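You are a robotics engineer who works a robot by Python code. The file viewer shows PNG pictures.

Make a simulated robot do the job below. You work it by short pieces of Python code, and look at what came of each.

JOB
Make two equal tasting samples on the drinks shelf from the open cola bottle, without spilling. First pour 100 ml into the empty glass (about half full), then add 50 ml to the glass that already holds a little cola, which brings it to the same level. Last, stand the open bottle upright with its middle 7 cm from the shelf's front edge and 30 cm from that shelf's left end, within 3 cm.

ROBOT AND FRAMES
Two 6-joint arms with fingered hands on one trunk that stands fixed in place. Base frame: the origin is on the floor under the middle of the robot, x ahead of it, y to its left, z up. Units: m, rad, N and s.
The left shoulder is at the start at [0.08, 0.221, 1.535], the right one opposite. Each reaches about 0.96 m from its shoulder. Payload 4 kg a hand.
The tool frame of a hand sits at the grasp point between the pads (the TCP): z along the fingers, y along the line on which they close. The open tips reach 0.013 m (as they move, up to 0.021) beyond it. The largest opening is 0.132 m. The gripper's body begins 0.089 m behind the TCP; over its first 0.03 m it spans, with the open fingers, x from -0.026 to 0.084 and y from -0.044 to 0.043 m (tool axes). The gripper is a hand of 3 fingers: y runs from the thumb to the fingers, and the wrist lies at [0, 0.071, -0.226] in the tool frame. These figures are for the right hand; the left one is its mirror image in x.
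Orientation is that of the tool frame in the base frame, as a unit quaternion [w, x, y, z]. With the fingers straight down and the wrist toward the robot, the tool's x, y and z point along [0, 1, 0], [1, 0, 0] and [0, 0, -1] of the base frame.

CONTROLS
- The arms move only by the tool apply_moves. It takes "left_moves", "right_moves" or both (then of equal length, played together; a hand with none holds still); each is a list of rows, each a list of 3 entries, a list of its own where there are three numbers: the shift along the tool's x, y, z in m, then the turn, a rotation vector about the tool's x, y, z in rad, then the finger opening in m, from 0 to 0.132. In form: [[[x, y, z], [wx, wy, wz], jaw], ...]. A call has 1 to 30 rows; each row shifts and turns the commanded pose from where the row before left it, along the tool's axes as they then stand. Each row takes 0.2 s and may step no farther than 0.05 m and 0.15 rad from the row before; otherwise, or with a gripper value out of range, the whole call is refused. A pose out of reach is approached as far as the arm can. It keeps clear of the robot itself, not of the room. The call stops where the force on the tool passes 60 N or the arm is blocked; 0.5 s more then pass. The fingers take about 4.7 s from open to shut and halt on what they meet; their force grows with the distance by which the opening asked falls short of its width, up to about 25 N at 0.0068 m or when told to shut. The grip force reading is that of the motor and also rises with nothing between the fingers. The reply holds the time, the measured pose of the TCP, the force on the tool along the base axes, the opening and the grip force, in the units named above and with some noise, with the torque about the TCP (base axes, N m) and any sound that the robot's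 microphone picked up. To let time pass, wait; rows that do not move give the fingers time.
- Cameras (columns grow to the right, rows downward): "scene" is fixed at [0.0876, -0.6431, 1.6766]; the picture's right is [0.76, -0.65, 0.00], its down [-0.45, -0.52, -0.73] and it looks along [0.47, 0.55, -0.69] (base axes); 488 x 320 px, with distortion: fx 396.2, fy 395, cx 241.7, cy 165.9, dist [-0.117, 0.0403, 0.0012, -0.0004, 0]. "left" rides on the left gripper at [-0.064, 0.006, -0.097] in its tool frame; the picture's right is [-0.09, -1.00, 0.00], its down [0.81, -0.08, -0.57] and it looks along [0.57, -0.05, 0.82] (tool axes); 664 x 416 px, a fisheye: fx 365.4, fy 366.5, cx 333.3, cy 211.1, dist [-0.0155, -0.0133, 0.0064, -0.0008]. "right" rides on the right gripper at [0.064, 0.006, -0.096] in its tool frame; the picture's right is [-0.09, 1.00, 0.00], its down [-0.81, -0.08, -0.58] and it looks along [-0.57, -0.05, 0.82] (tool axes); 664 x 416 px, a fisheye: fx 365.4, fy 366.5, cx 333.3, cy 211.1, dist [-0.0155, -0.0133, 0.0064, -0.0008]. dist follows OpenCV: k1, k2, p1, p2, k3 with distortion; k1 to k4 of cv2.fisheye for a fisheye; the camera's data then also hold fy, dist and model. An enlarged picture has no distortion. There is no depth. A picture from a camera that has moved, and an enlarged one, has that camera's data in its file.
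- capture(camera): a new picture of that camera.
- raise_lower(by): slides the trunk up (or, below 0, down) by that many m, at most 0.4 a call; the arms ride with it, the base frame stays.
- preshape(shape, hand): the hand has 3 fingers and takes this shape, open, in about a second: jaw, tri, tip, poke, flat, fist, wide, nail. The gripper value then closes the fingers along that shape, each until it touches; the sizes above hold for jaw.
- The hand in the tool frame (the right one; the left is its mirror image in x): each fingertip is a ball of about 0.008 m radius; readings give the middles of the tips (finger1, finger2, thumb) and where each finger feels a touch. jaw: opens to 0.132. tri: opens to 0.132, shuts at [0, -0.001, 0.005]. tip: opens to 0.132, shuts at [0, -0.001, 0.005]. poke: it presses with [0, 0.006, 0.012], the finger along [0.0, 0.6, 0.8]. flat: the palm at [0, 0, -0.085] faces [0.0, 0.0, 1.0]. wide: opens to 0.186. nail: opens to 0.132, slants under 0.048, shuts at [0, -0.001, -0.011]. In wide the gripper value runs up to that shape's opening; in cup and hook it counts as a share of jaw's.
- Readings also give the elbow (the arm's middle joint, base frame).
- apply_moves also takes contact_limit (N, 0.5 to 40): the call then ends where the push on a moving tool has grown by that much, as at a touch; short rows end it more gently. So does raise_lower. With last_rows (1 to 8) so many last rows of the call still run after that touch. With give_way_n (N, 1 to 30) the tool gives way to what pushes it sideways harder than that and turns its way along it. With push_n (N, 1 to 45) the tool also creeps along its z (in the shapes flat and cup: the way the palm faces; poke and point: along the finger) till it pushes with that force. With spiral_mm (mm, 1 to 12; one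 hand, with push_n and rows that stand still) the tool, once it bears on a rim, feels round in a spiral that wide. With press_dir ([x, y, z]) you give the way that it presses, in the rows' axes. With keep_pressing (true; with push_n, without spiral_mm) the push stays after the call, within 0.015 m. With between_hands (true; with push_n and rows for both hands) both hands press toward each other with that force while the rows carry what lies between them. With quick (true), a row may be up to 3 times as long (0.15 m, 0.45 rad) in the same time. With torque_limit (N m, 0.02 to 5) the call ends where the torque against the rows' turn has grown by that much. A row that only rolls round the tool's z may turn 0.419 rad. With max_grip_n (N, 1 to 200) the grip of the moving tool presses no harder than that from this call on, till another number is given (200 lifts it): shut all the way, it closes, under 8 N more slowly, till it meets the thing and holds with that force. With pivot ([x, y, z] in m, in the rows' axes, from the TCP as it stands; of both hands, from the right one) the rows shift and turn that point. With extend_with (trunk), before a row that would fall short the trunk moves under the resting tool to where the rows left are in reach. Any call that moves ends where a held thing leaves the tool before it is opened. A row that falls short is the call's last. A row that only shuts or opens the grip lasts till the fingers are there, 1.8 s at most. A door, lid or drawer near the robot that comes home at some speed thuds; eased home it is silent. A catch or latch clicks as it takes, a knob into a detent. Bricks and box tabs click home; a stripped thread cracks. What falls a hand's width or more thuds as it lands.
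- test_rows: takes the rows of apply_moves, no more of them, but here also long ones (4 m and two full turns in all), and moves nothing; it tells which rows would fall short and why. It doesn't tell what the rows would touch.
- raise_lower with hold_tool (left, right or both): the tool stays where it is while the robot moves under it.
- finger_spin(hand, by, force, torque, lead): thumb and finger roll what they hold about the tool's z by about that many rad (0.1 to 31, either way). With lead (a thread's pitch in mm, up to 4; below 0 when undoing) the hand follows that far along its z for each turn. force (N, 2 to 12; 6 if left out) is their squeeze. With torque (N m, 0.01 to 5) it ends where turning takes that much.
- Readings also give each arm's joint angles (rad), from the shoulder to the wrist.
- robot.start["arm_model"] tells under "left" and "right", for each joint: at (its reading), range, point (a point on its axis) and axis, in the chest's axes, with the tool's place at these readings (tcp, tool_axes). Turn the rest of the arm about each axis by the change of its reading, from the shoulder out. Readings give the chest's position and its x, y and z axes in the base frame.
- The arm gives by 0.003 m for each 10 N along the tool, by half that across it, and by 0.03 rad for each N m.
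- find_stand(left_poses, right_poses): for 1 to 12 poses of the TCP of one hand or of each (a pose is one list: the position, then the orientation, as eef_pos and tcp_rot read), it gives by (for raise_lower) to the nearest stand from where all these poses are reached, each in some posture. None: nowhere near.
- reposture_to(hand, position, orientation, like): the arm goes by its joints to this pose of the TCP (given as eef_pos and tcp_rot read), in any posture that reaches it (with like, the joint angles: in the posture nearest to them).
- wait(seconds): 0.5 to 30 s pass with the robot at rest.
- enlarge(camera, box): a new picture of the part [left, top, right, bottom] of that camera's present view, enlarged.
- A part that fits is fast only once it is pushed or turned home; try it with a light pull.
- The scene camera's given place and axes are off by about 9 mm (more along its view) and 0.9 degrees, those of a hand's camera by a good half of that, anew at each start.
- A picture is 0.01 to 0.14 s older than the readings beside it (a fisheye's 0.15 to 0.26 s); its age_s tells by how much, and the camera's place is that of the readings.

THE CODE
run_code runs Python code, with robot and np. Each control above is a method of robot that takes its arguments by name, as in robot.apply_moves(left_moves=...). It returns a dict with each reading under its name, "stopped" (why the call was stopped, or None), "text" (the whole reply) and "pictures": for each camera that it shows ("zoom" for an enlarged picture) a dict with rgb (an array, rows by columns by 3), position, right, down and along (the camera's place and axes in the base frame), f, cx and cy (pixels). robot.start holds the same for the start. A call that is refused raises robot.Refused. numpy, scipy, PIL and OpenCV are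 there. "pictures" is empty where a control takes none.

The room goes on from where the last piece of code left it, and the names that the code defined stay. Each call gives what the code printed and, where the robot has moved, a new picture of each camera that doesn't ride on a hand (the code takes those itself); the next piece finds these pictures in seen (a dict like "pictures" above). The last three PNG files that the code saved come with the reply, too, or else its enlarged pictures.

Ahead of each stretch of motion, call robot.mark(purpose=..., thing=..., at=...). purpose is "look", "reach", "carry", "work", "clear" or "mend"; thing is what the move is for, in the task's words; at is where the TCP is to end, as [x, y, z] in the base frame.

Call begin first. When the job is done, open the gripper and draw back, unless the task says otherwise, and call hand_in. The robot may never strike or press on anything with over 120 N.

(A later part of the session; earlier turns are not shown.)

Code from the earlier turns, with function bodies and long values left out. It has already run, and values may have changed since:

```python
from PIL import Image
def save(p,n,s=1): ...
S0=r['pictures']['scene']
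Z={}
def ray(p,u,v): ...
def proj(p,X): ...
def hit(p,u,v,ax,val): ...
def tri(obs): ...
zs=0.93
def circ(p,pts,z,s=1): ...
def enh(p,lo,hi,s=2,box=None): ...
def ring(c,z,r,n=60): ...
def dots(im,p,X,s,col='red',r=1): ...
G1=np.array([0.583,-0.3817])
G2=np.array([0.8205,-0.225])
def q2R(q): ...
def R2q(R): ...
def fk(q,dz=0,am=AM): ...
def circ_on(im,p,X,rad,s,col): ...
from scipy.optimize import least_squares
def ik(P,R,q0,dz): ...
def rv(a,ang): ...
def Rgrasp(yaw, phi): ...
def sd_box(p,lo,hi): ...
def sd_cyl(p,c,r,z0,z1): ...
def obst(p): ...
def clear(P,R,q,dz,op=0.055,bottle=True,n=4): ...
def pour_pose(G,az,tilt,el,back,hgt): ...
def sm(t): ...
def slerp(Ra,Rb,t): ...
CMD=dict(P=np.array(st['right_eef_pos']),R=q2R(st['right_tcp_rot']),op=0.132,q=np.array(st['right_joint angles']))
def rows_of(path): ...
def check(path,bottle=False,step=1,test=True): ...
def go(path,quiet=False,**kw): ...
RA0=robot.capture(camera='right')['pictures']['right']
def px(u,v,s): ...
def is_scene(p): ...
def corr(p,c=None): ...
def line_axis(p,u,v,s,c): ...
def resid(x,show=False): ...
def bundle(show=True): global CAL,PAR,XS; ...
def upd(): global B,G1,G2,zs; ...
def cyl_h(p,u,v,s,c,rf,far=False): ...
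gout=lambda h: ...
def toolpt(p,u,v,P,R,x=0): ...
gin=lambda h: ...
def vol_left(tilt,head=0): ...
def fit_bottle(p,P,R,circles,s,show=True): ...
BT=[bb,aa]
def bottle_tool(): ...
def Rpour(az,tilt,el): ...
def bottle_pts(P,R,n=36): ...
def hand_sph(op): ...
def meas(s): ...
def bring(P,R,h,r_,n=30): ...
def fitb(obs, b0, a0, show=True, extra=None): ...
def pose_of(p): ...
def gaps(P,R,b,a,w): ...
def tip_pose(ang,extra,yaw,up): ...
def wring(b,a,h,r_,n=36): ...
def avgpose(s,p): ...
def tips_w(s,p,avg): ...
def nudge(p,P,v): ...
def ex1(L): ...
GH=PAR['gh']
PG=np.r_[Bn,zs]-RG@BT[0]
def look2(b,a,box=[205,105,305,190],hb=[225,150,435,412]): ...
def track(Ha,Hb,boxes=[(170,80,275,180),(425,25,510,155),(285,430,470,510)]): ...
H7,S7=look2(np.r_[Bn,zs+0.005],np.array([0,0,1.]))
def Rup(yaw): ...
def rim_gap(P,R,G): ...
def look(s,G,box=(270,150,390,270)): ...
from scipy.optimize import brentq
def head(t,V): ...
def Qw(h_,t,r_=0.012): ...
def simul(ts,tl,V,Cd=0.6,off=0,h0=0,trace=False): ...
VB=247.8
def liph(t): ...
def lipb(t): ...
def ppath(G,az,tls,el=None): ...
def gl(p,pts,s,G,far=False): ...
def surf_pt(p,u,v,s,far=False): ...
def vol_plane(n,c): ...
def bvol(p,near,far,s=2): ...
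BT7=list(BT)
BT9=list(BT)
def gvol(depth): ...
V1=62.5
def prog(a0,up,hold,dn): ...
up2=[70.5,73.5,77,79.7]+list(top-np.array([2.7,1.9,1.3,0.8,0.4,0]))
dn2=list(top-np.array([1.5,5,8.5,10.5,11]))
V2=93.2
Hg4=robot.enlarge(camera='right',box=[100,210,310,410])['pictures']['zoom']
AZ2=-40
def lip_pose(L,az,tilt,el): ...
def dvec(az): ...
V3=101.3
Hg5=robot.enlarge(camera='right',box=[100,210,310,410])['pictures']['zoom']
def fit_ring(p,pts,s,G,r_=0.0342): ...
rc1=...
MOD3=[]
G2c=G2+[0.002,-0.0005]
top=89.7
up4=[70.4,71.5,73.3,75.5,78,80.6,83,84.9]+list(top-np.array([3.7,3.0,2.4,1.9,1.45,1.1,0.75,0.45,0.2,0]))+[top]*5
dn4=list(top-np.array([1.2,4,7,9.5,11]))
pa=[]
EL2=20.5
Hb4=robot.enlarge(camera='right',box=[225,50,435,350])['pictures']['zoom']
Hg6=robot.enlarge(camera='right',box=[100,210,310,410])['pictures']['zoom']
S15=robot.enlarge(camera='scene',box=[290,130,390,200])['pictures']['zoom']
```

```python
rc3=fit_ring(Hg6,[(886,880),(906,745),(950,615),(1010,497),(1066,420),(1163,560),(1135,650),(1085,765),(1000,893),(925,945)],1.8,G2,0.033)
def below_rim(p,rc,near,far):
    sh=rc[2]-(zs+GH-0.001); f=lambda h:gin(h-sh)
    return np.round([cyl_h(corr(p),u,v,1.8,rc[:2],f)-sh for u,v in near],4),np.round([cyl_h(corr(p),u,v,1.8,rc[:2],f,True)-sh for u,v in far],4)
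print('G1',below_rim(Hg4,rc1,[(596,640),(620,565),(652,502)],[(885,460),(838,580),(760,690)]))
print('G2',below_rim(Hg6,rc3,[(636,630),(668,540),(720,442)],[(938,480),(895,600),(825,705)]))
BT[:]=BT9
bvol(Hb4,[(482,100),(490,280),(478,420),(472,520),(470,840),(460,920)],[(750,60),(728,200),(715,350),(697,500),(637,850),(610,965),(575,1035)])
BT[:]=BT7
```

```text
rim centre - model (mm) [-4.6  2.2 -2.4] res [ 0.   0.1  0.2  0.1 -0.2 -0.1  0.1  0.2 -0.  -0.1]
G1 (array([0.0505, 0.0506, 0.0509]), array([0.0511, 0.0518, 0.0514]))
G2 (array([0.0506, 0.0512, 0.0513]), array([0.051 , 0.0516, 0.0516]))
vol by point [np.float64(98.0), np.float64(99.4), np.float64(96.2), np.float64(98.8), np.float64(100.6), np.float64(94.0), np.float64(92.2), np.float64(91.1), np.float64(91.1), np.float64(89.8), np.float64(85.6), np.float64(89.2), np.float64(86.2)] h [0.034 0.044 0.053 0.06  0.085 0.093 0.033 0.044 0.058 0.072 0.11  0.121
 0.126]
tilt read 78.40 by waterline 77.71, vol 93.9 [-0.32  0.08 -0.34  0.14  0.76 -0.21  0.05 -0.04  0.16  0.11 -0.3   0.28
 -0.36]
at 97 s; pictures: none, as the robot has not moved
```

```python
p=corr(Z['a6']); le=[hit(p,*px(u,v,2.5),2,zs)[1] for u,v in [(445,270),(500,244),(750,124)]]; fe=[hit(p,*px(u,v,2.5),2,zs-0.002)[0] for u,v in [(462,375),(600,495)]]
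fe+=[hit(corr(Z['b6']),*px(590,388,2.5),2,zs-.002)[0]]+[hit(corr(RA0),*px(u,v,2),2,zs-.001)[0] for u,v in [(5,113),(120,55),(290,3)]]; le+=[hit(corr(RA0),*px(1320,155,2),2,zs)[1]]
print(np.round(le,4),np.round(fe,4))
TGT=np.array([np.mean(fe)-0.001+0.07,np.mean(le)-0.30]); print(TGT)
RF=Rgrasp(10,10); PF=np.r_[TGT,zs]-RF@BT[0]; PF[2]=PG[2]; print(PF)
P0,R0_=CMD['P'],CMD['R']; P1=PF+[0,0,0.005]; c1=P0+[-0.075,0.03,0.015]; c2=P1+[0.012,-0.005,0.05]
path=[]; N=24
for i in range(1,N+1):
    t=0.1*i/N+0.9*sm(i/N); u=np.clip((t-0.04)/0.86,0,1); path.append(((1-t)**3*P0+3*t*(1-t)**2*c1+3*t*t*(1-t)*c2+t**3*P1,slerp(R0_,RF,0.6*u+0.4*sm(u)),0.03))
check(path,True,1)
capP=XS['cap']; print([(round(rim_gap(p,r,G2)[0]*1000),round(rim_gap(p,r,G2)[1]*1000),round(1000*np.linalg.norm(bottle_pts(p,r)-capP,axis=1).min())) for p,r,o in path])
```

```text
[0.1818 0.1815 0.1808 0.1819] [0.4702 0.4717 0.4691 0.4679 0.4657 0.4677]
[ 0.5377 -0.1185]
[ 0.5321 -0.119   1.0325]
0 [ 0.726 -0.183  1.058] 0.002 0.000 [ 0.2   0.47  1.18  0.43 -1.38 -1.29] 0.0 G2-B0.13:6 cart-body:18 b3-B0.02:21 upper-wr:41
1 [ 0.722 -0.181  1.058] 0.004 0.000 [ 0.2   0.45  1.21  0.43 -1.39 -1.29] 0.0 G2-B0.13:9 cart-body:20 b3-B0.02:22 upper-wr:40
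2 [ 0.716 -0.179  1.059] 0.006 0.011 [ 0.19  0.43  1.25  0.42 -1.39 -1.28] 0.0 G2-B0.13:13 b3-B0.02:24 cart-body:25 upper-wr:39
3 [ 0.708 -0.176  1.061] 0.008 0.036 [ 0.18  0.39  1.32  0.39 -1.39 -1.26] 0.0 G2-B0.15:19 b3-B0.04:27 cart-body:32 upper-wr:36
4 [ 0.699 -0.173  1.063] 0.010 0.048 [ 0.17  0.34  1.4   0.35 -1.38 -1.25] 0.0 G2-B0.15:26 b3-B0.04:30 upper-wr:33 cart-body:43
5 [ 0.688 -0.169  1.064] 0.012 0.062 [ 0.15  0.28  1.49  0.31 -1.36 -1.23] 0.0 upper-wr:30 b3-B0.06:34 G2-B0.15:38 cart-body:56
6 [ 0.676 -0.165  1.066] 0.013 0.075 [ 0.13  0.22  1.58  0.24 -1.33 -1.21] 0.0 upper-wr:28 b3-B0.06:39 G2-B0.15:52 shelf-B0.02:61
7 [ 0.663 -0.16   1.068] 0.014 0.089 [ 0.09  0.16  1.67  0.17 -1.28 -1.18] 0.0 upper-wr:27 b3-B0.08:44 shelf-B0.02:58 G2-B0.15:68
8 [ 0.649 -0.156  1.07 ] 0.015 0.100 [ 0.05  0.08  1.76  0.07 -1.22 -1.15] 0.0 upper-wr:28 b3-B0.08:51 shelf-B0.02:54 b1-B0.02:80
9 [ 0.635 -0.151  1.071] 0.015 0.110 [ 0.    0.01  1.83 -0.04 -1.15 -1.1 ] 0.0 upper-wr:32 shelf-B0.02:50 b3-B0.10:57 b1-B0.02:77
10 [ 0.62  -0.146  1.072] 0.015 0.116 [-0.05 -0.06  1.89 -0.18 -1.07 -1.02] 0.0 upper-wr:44 shelf-B0.02:46 b3-B0.10:66 b1-B0.02:75
11 [ 0.606 -0.142  1.072] 0.015 0.119 [-0.12 -0.12  1.92 -0.35 -1.   -0.92] 0.0 shelf-B0.02:42 upper-wr:64 b3-B0.10:75 b1-B0.02:76
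12 [ 0.593 -0.138  1.071] 0.014 0.118 [-0.19 -0.18  1.94 -0.54 -0.94 -0.79] 0.0 shelf-B0.02:38 b1-B0.02:77 b3-B0.10:86 upper-wr:87
13 [ 0.581 -0.134  1.07 ] 0.013 0.113 [-0.26 -0.23  1.94 -0.74 -0.91 -0.64] 0.0 shelf-B0.02:34 b1-B0.02:79 b3-B0.10:96 upper-wr:111
14 [ 0.569 -0.131  1.068] 0.012 0.104 [-0.33 -0.26  1.92 -0.94 -0.9  -0.49] 0.0 shelf-B0.02:29 b1-B0.02:82 b3-B0.10:106 upper-box:130
15 [ 0.56  -0.128  1.065] 0.010 0.093 [-0.39 -0.28  1.89 -1.11 -0.92 -0.35] 0.0 shelf-B0.02:25 b1-B0.02:85 b3-B0.10:114 upper-box:136
16 [ 0.552 -0.125  1.061] 0.009 0.080 [-0.44 -0.29  1.85 -1.26 -0.96 -0.24] 0.0 shelf-B0.02:21 b1-B0.02:87 b3-B0.10:122 upper-box:144
17 [ 0.545 -0.123  1.057] 0.008 0.066 [-0.48 -0.3   1.81 -1.37 -0.99 -0.15] 0.0 shelf-B0.02:17 b1-f:88 b3-B0.10:128 upper-B0.16:152
18 [ 0.541 -0.122  1.053] 0.007 0.052 [-0.51 -0.3   1.78 -1.45 -1.03 -0.09] 0.0 shelf-B0.02:13 b1-f:89 b3-B0.10:133 upper-B0.16:156
19 [ 0.537 -0.121  1.049] 0.006 0.022 [-0.53 -0.3   1.75 -1.48 -1.05 -0.05] 0.0 shelf-B0.02:8 b1-f:89 b3-B0.02:136 upper-B0.16:160
20 [ 0.535 -0.12   1.045] 0.005 0.000 [-0.53 -0.3   1.74 -1.49 -1.06 -0.04] 0.0 shelf-B0.02:4 b1-f:90 b3-B0.02:138 upper-B0.16:164
21 [ 0.533 -0.119  1.041] 0.004 0.000 [-0.54 -0.3   1.73 -1.5  -1.06 -0.03] 0.0 shelf-B0.02:1 b1-f:90 b3-B0.02:139 G1-th:167
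22 [ 0.532 -0.119  1.039] 0.003 0.000 [-0.54 -0.3   1.72 -1.5  -1.06 -0.02] 0.0 shelf-B0.02:-1 b1-f:90 b3-B0.02:140 G1-th:167
23 [ 0.532 -0.119  1.038] 0.001 0.000 [-0.54 -0.3   1.72 -1.5  -1.06 -0.01] 0.0 shelf-B0.02:-3 b1-f:90 b3-B0.02:140 G1-th:168
every row is in reach
right fingertips at the last pose, as now bent (base frame): [[0.528, -0.089, 1.026], [0.533, -0.088, 1.05], [0.539, -0.148, 1.038]]
[(13, 66, 63), (16, 67, 65), (19, 67, 65), (25, 66, 67), (34, 64, 69), (45, 62, 72), (59, 59, 77), (75, 55, 83), (93, 51, 90), (112, 47, 98), (131, 43, 107), (148, 40, 116), (163, 36, 123), (177, 34, 128), (189, 31, 132), (200, 29, 136), (208, 26, 138), (215, 23, 140), (219, 20, 142), (222, 16, 143), (224, 12, 146), (226, 9, 147), (227, 6, 148), (227, 5, 148)]
at 97 s; pictures: scene
```

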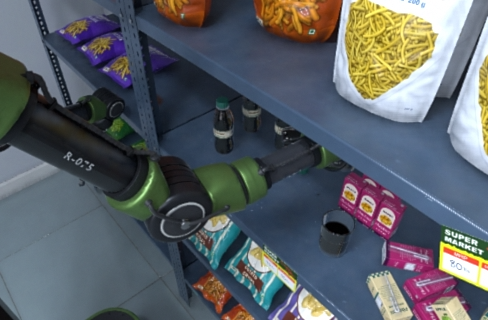

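```python
robot.mark(purpose='carry',thing='open cola bottle to its place on the drinks shelf',at=PF.tolist())
s16=go(path)
if s16['stopped'] is None:
    s17=go([(PF+[0,0,z],RF,0.03) for z in (0.003,0.0015,0.0003,-0.0006)],contact_limit=3); print(s17.get('right_touch'))
    H17,S17=look2(np.r_[TGT,zs],np.array([0,0,1.]),box=[185,125,285,215]); print(track(H7,H17))
```

```text
t 101.9 stopped None pos [0.5301, -0.1178, 1.0388] err mm [-2.   1.2  1.3] rot err deg [-0.03  0.09  0.01] F [-0.8, 0.2, -0.5] T [0.01, 0.01, -0.01] open 0.0447 grip 17.7
t 103.1 stopped None pos [0.5304, -0.1177, 1.0334] err mm [-1.7  1.3  1.5] rot err deg [-0.03  0.09  0.01] F [0.4, 0.8, -1.5] T [0.02, -0.01, -0.02] open 0.0447 grip 18.3
[[0.0114, 0.025, 0.0042], [-0.0126, 0.0251, 0.0037], [-0.0001, -0.024, 0.0042]]
[(-3, 1, 0.94), (-3, 1, 0.94), (-2, 0, 0.74)]
at 103 s; pictures: scene, r.png, s.png
```

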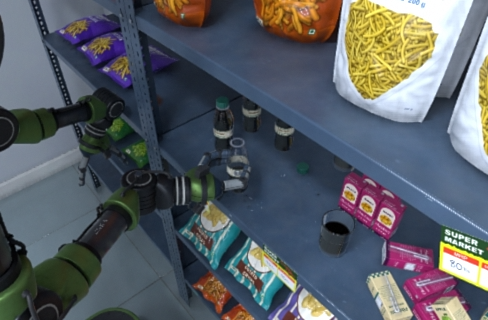

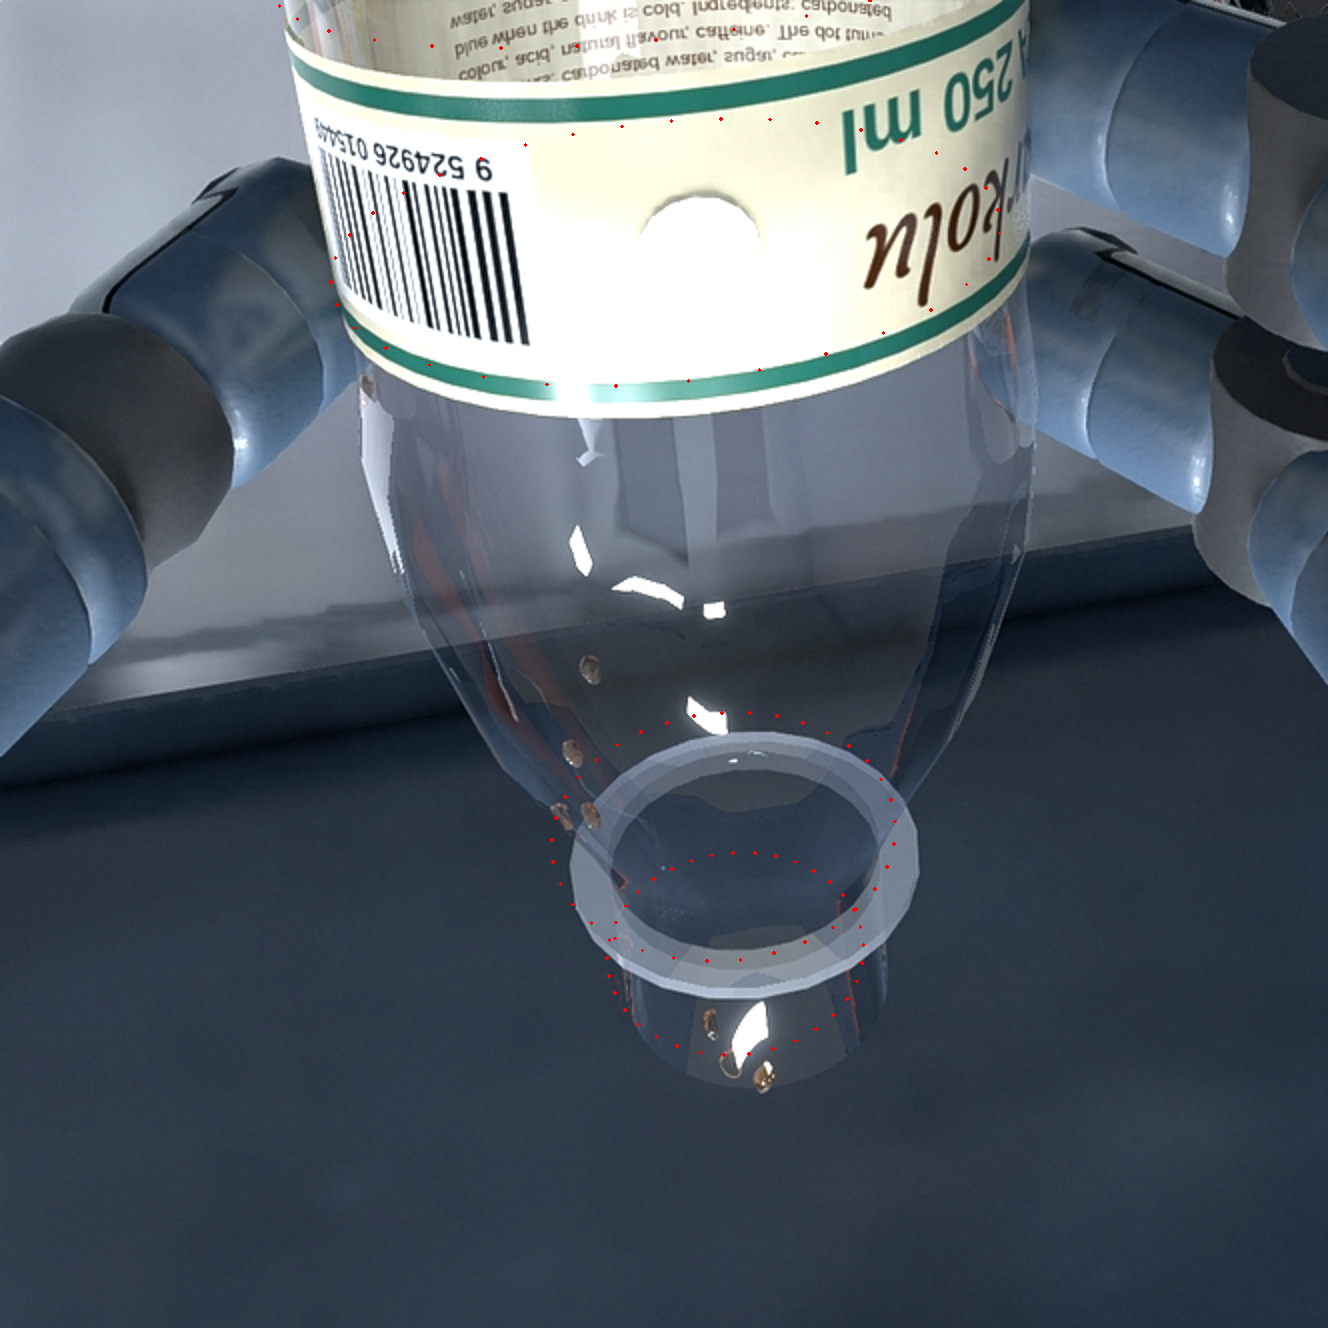

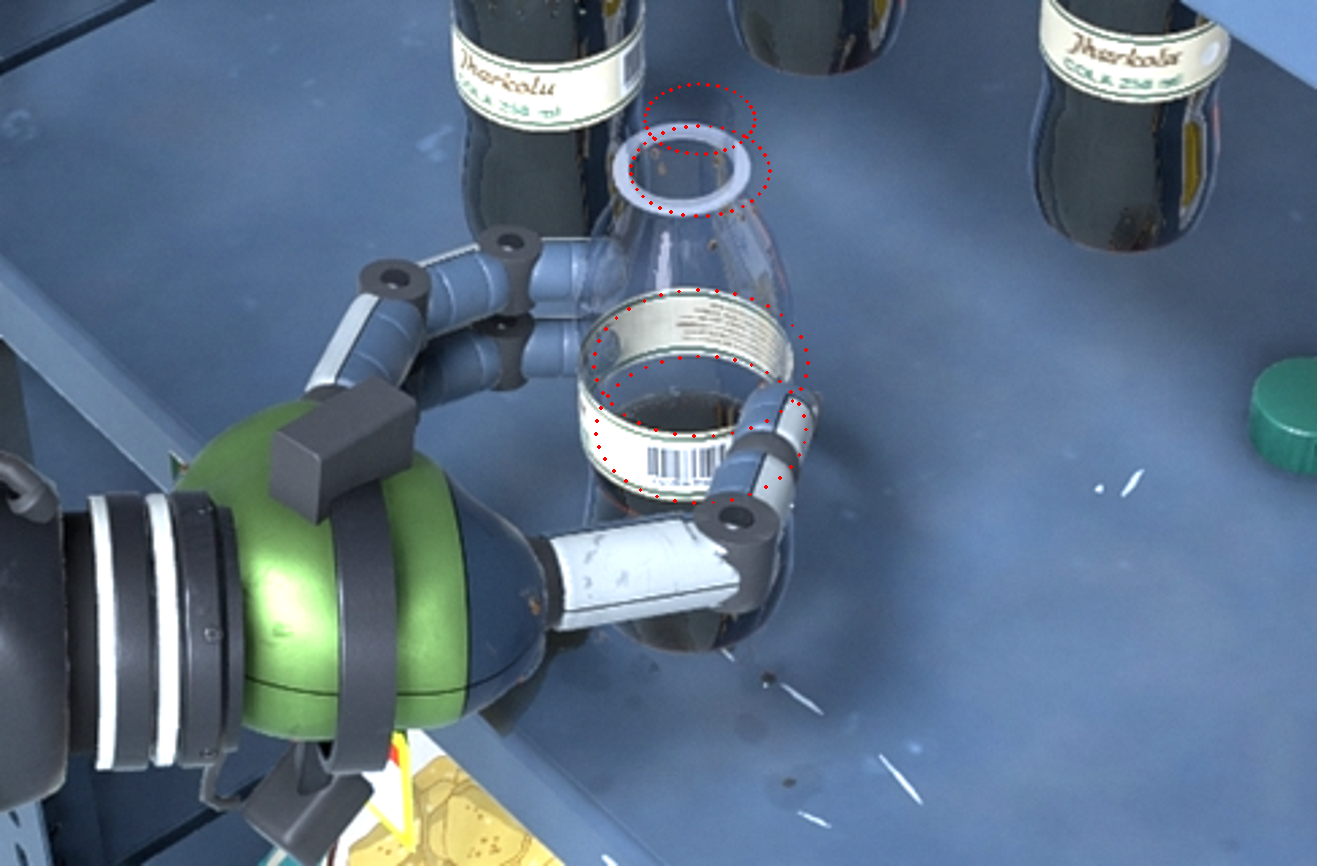

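```python
s18=go([(PF+[0,0,z],RF,0.03) for z in (-0.0011,-0.0016,-0.0021,-0.0026)],contact_limit=2.5); print(s18.get('right_touch'))
if s18['stopped']: CMD['P'],CMD['R']=meas(s18)
sw=robot.wait(seconds=0.8); print(sw['right_mean force'],sw['right_eef_pos'])
print(track(H17,robot.enlarge(camera='right',box=[225,150,435,412])['pictures']['zoom']))
```

```text
t 104.4 stopped stopped in row 4 (right hand): the force on the tool changed by as much as was asked; the commanded pose now lies on the row's line, as far along as the tool got pos [0.5302, -0.1179, 1.0329] err mm [-1.9  1.1  3. ] rot err deg [-0.03  0.09  0.01] F [1.1, -0.6, 1.0] T [0.03, 0.0, -0.01] open 0.0447 grip 18.3
[[0.0118, 0.0248, 0.004], [-0.0116, 0.0245, 0.0041], [-0.0004, -0.0238, 0.0037]]
[0.25, -0.09, -0.01] [0.5301, -0.1179, 1.0329]
[(0, 0, 1.0), (0, 0, 0.99), (0, 1, 0.92)]
at 105 s; pictures: scene, 150_zoom.png
```

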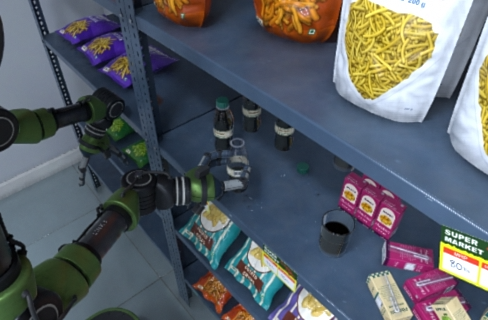

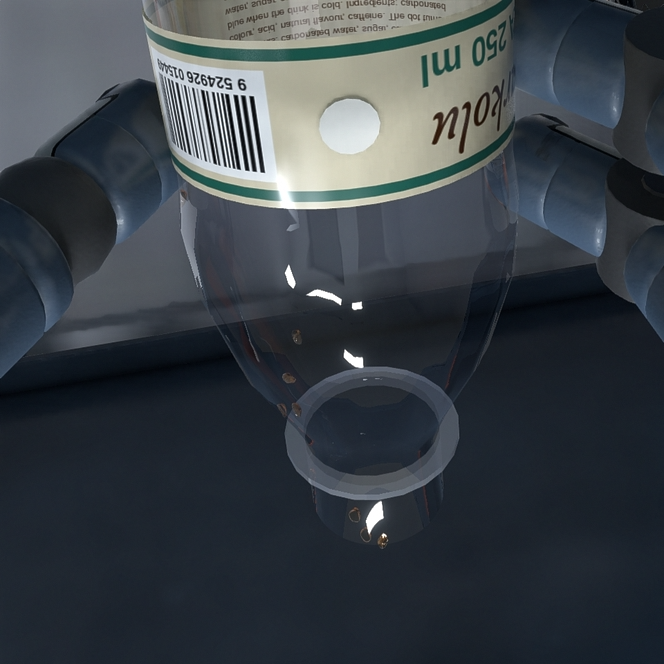

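```python
P0,R0_=CMD['P'],CMD['R']; PE=P0-0.115*np.r_[dvec(10),0]+[0,0,0.008]; RE=Rgrasp(8,24)
path=[(P0,R0_,0.052),(P0,R0_,0.078)]; N=8
for i in range(1,N+1):
    t=0.2*i/N+0.8*sm(i/N); path.append((P0+(PE-P0)*t,slerp(R0_,RE,t**1.5),0.078+0.04*i/N))
tt=robot.test_rows(right_moves=rows_of(path))['text']; print(tt)
if 'every row is in reach' in tt:
    robot.mark(purpose='clear',thing='open cola bottle',at=PE.tolist())
    s19=go(path)
    H19=robot.capture(camera='right')['pictures']['right']; enh(H19,0,200,2).save('r.png')
    S19=robot.enlarge(camera='scene',box=[150,95,400,270])['pictures']['zoom']; enh(S19,0,190,2.7).save('s.png')
    S20=robot.enlarge(camera='scene',box=[195,130,275,205])['pictures']['zoom']; enh(S20,0,190,2.7).save('t.png')
```

```text
every row is in reach
right fingertips at the last pose, as now bent (base frame): [[0.413, -0.109, 1.028], [0.423, -0.108, 1.05], [0.425, -0.168, 1.04]]
t 108.6 stopped None pos [0.4166, -0.1401, 1.0407] err mm [-0.3 -2.2 -0.2] rot err deg [-0.11  0.3   0.14] F [0.2, -0.3, -0.1] T [-0.02, -0.02, -0.01] open 0.1202 grip 0.0
at 109 s; pictures: scene, r.png, s.png, t.png
```

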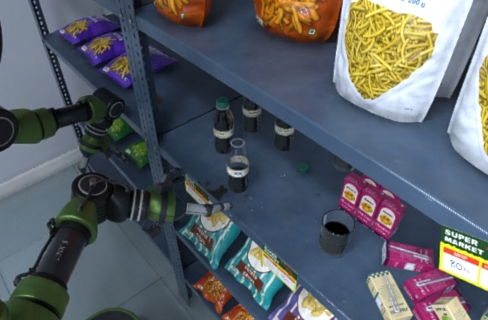

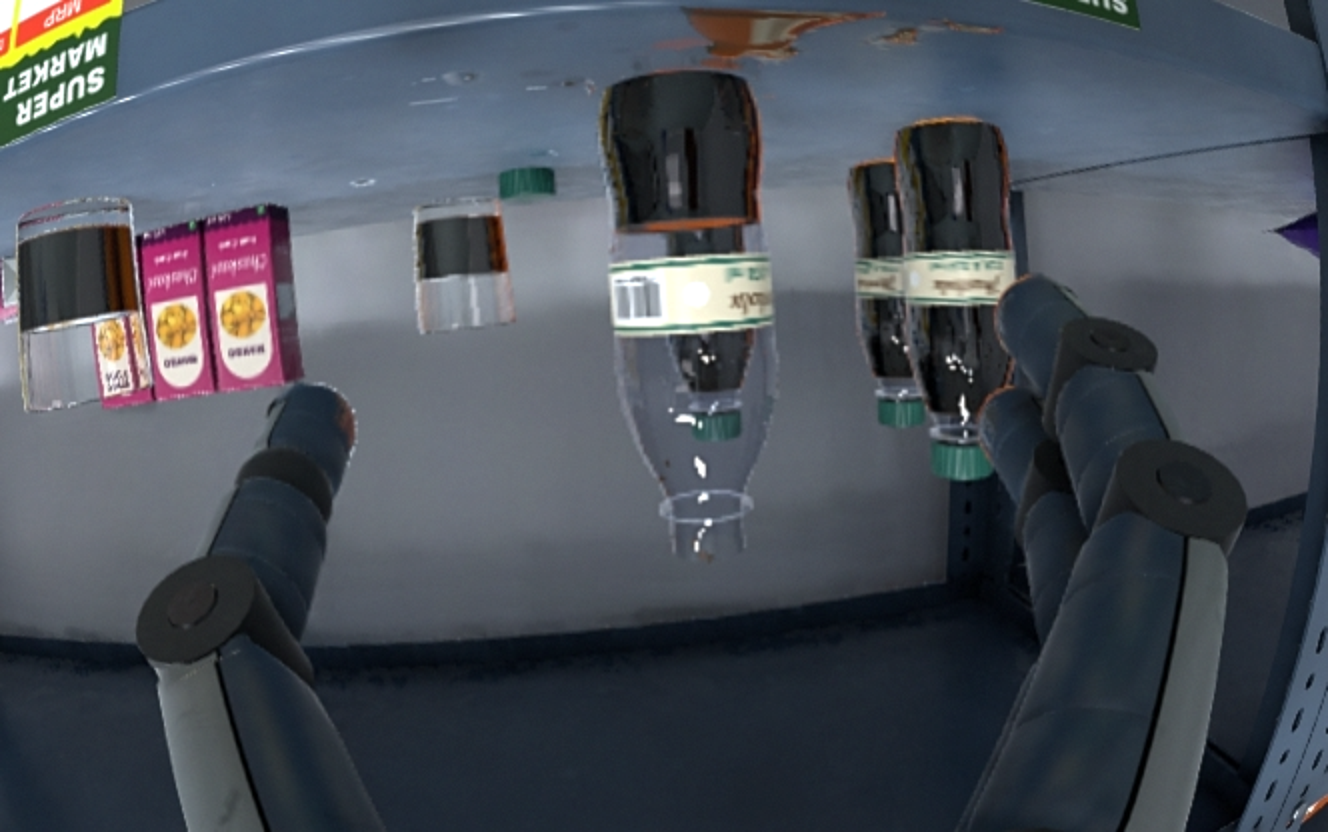

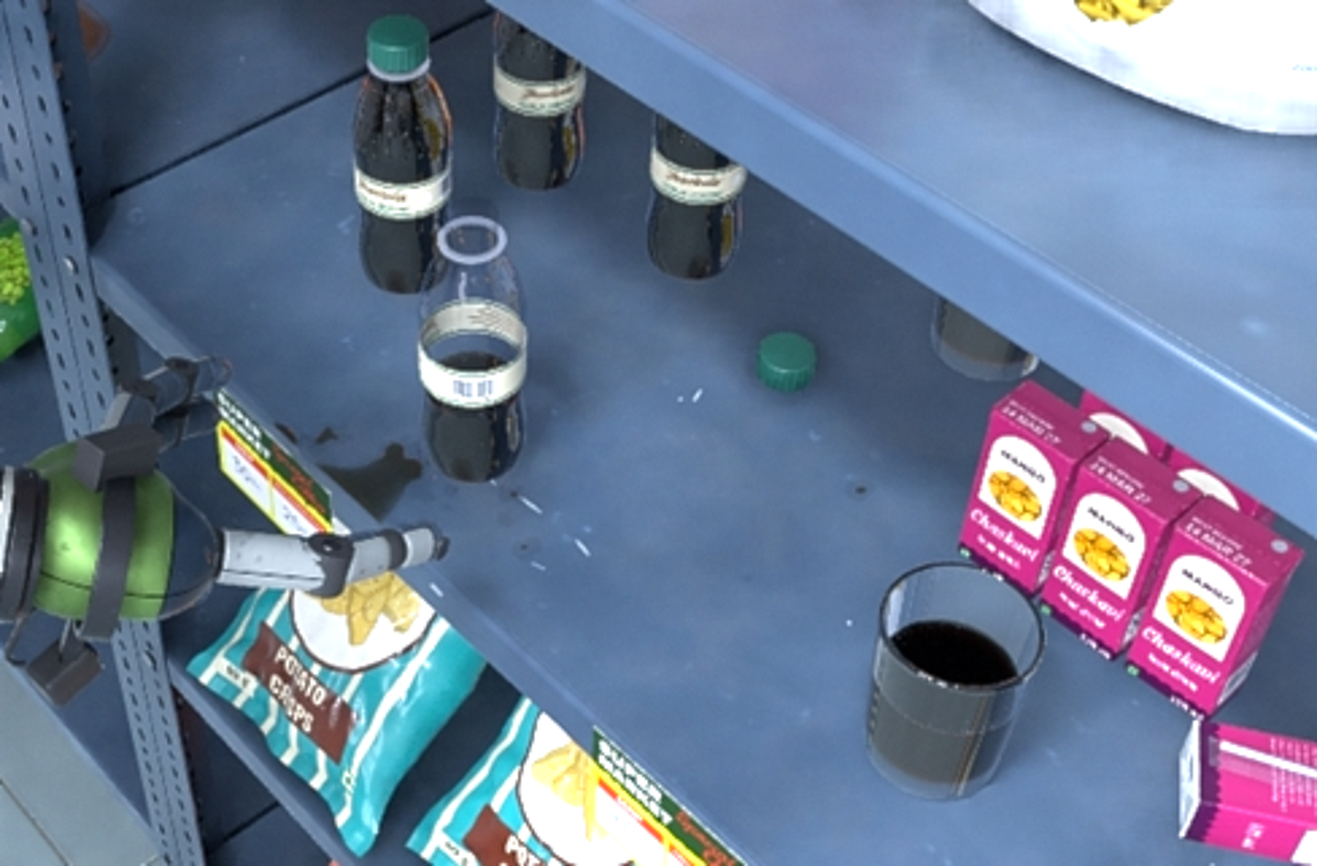

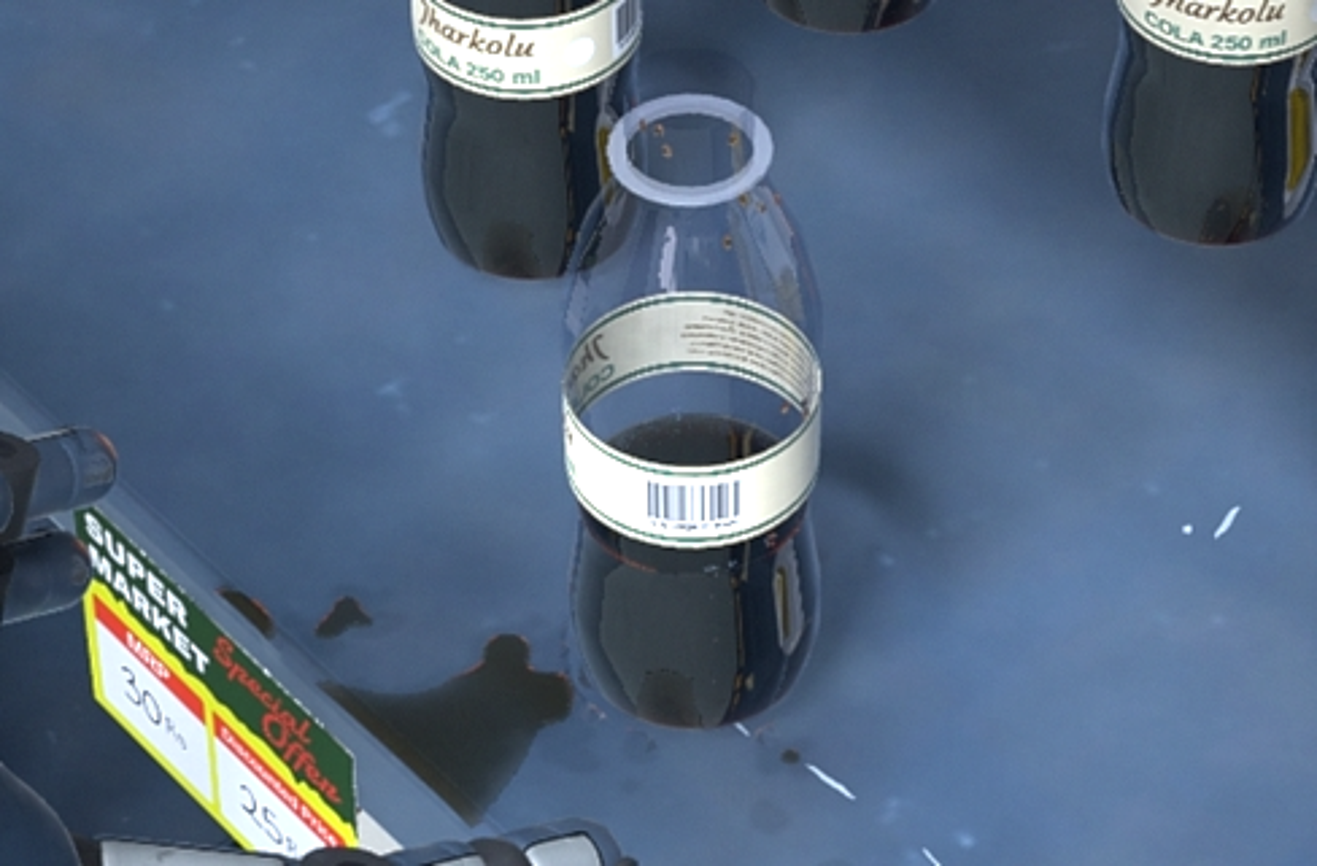

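```python
c=hit(corr(S20),*px(691,150,2.7),2,zs+0.1442); print('bottle',c,'from front',c[0]-0.468,'from left',np.mean(le)-c[1])
Za=robot.enlarge(camera='right',box=[2,92,85,212])['pictures']['zoom']; Zb=robot.enlarge(camera='right',box=[198,92,268,175])['pictures']['zoom']
for p,G,n in((Za,G1,'a'),(Zb,G2,'b')): enh(p,0,190,1.5).save(n+'.png')
Sn=robot.capture(camera='scene')['pictures']['scene']
Image.fromarray(np.clip(np.abs(Sn['rgb'].astype(int)-S0['rgb'])*3,0,255).astype(np.uint8)).resize((976,640)).save('d.png')
```

```text
bottle [ 0.5345 -0.1172  1.0941] from front 0.06653316941624748 from left 0.29875171226472697
at 109 s; pictures: a.png, b.png, d.png
```

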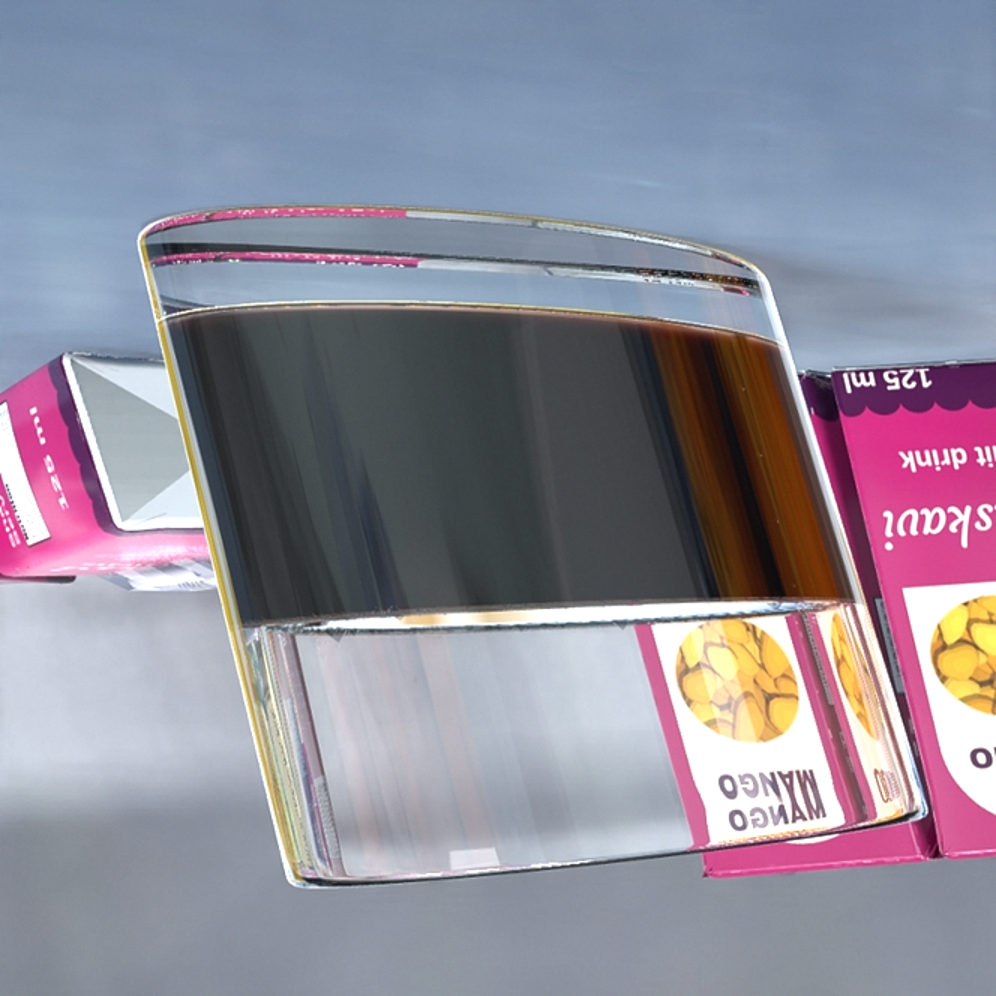

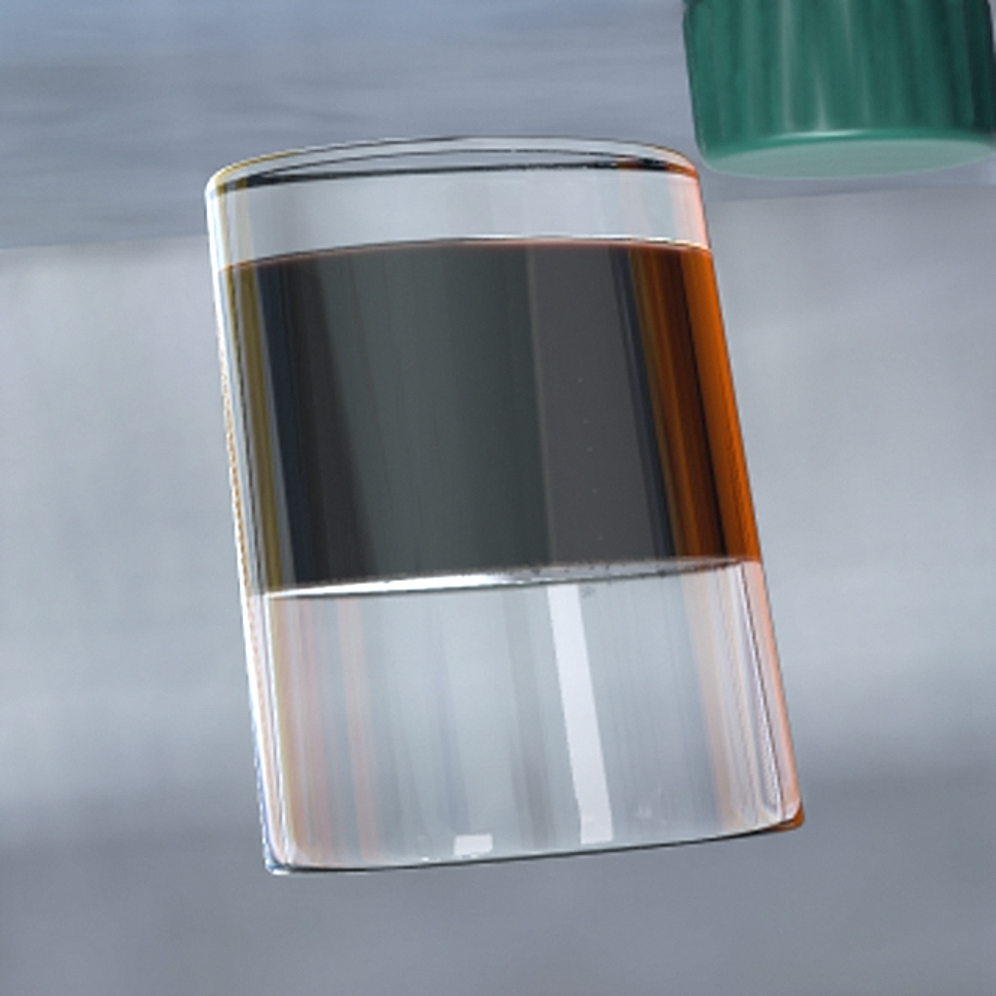

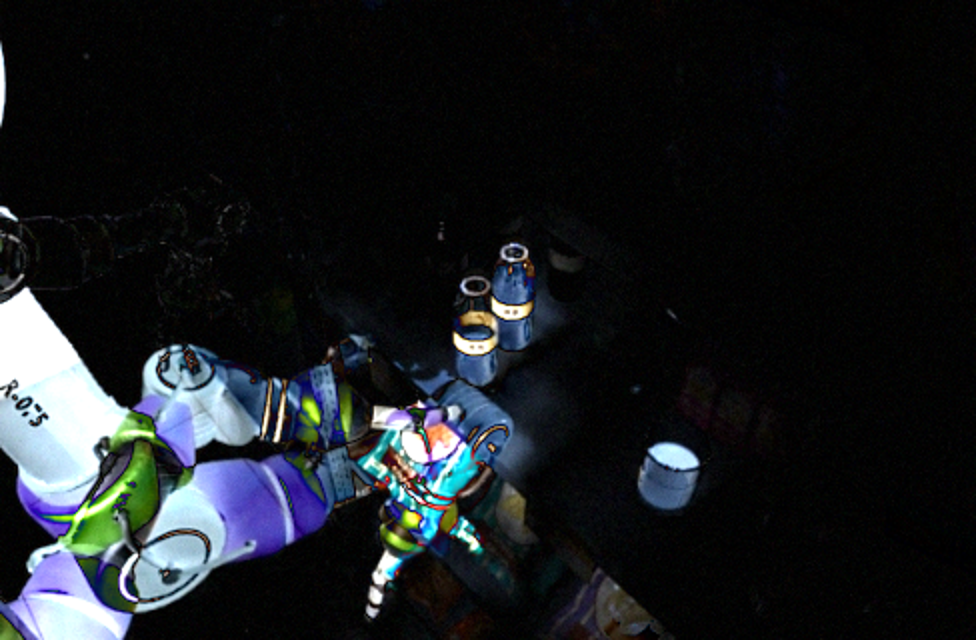

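```python
for p,G,pts in((Za,G1,[(450,306),(530,607),(600,862)]),(Zb,G2,[(470,240),(505,571),(535,858)])):
    l=gl(p,pts,1.5,G); print(l,gvol(l[1]-l[0]),(l[1]-l[0])/(l[2]-l[0]))
```

```text
[0.011  0.0499 0.0846] (np.float64(99.0), np.float64(99.3)) 0.5285326086956522
[0.0092 0.0483 0.0829] (np.float64(99.5), np.float64(99.8)) 0.5305291723202171
at 109 s; pictures: none, as the robot has not moved
```

Request:
hand_in()

```text
Handed in.
```

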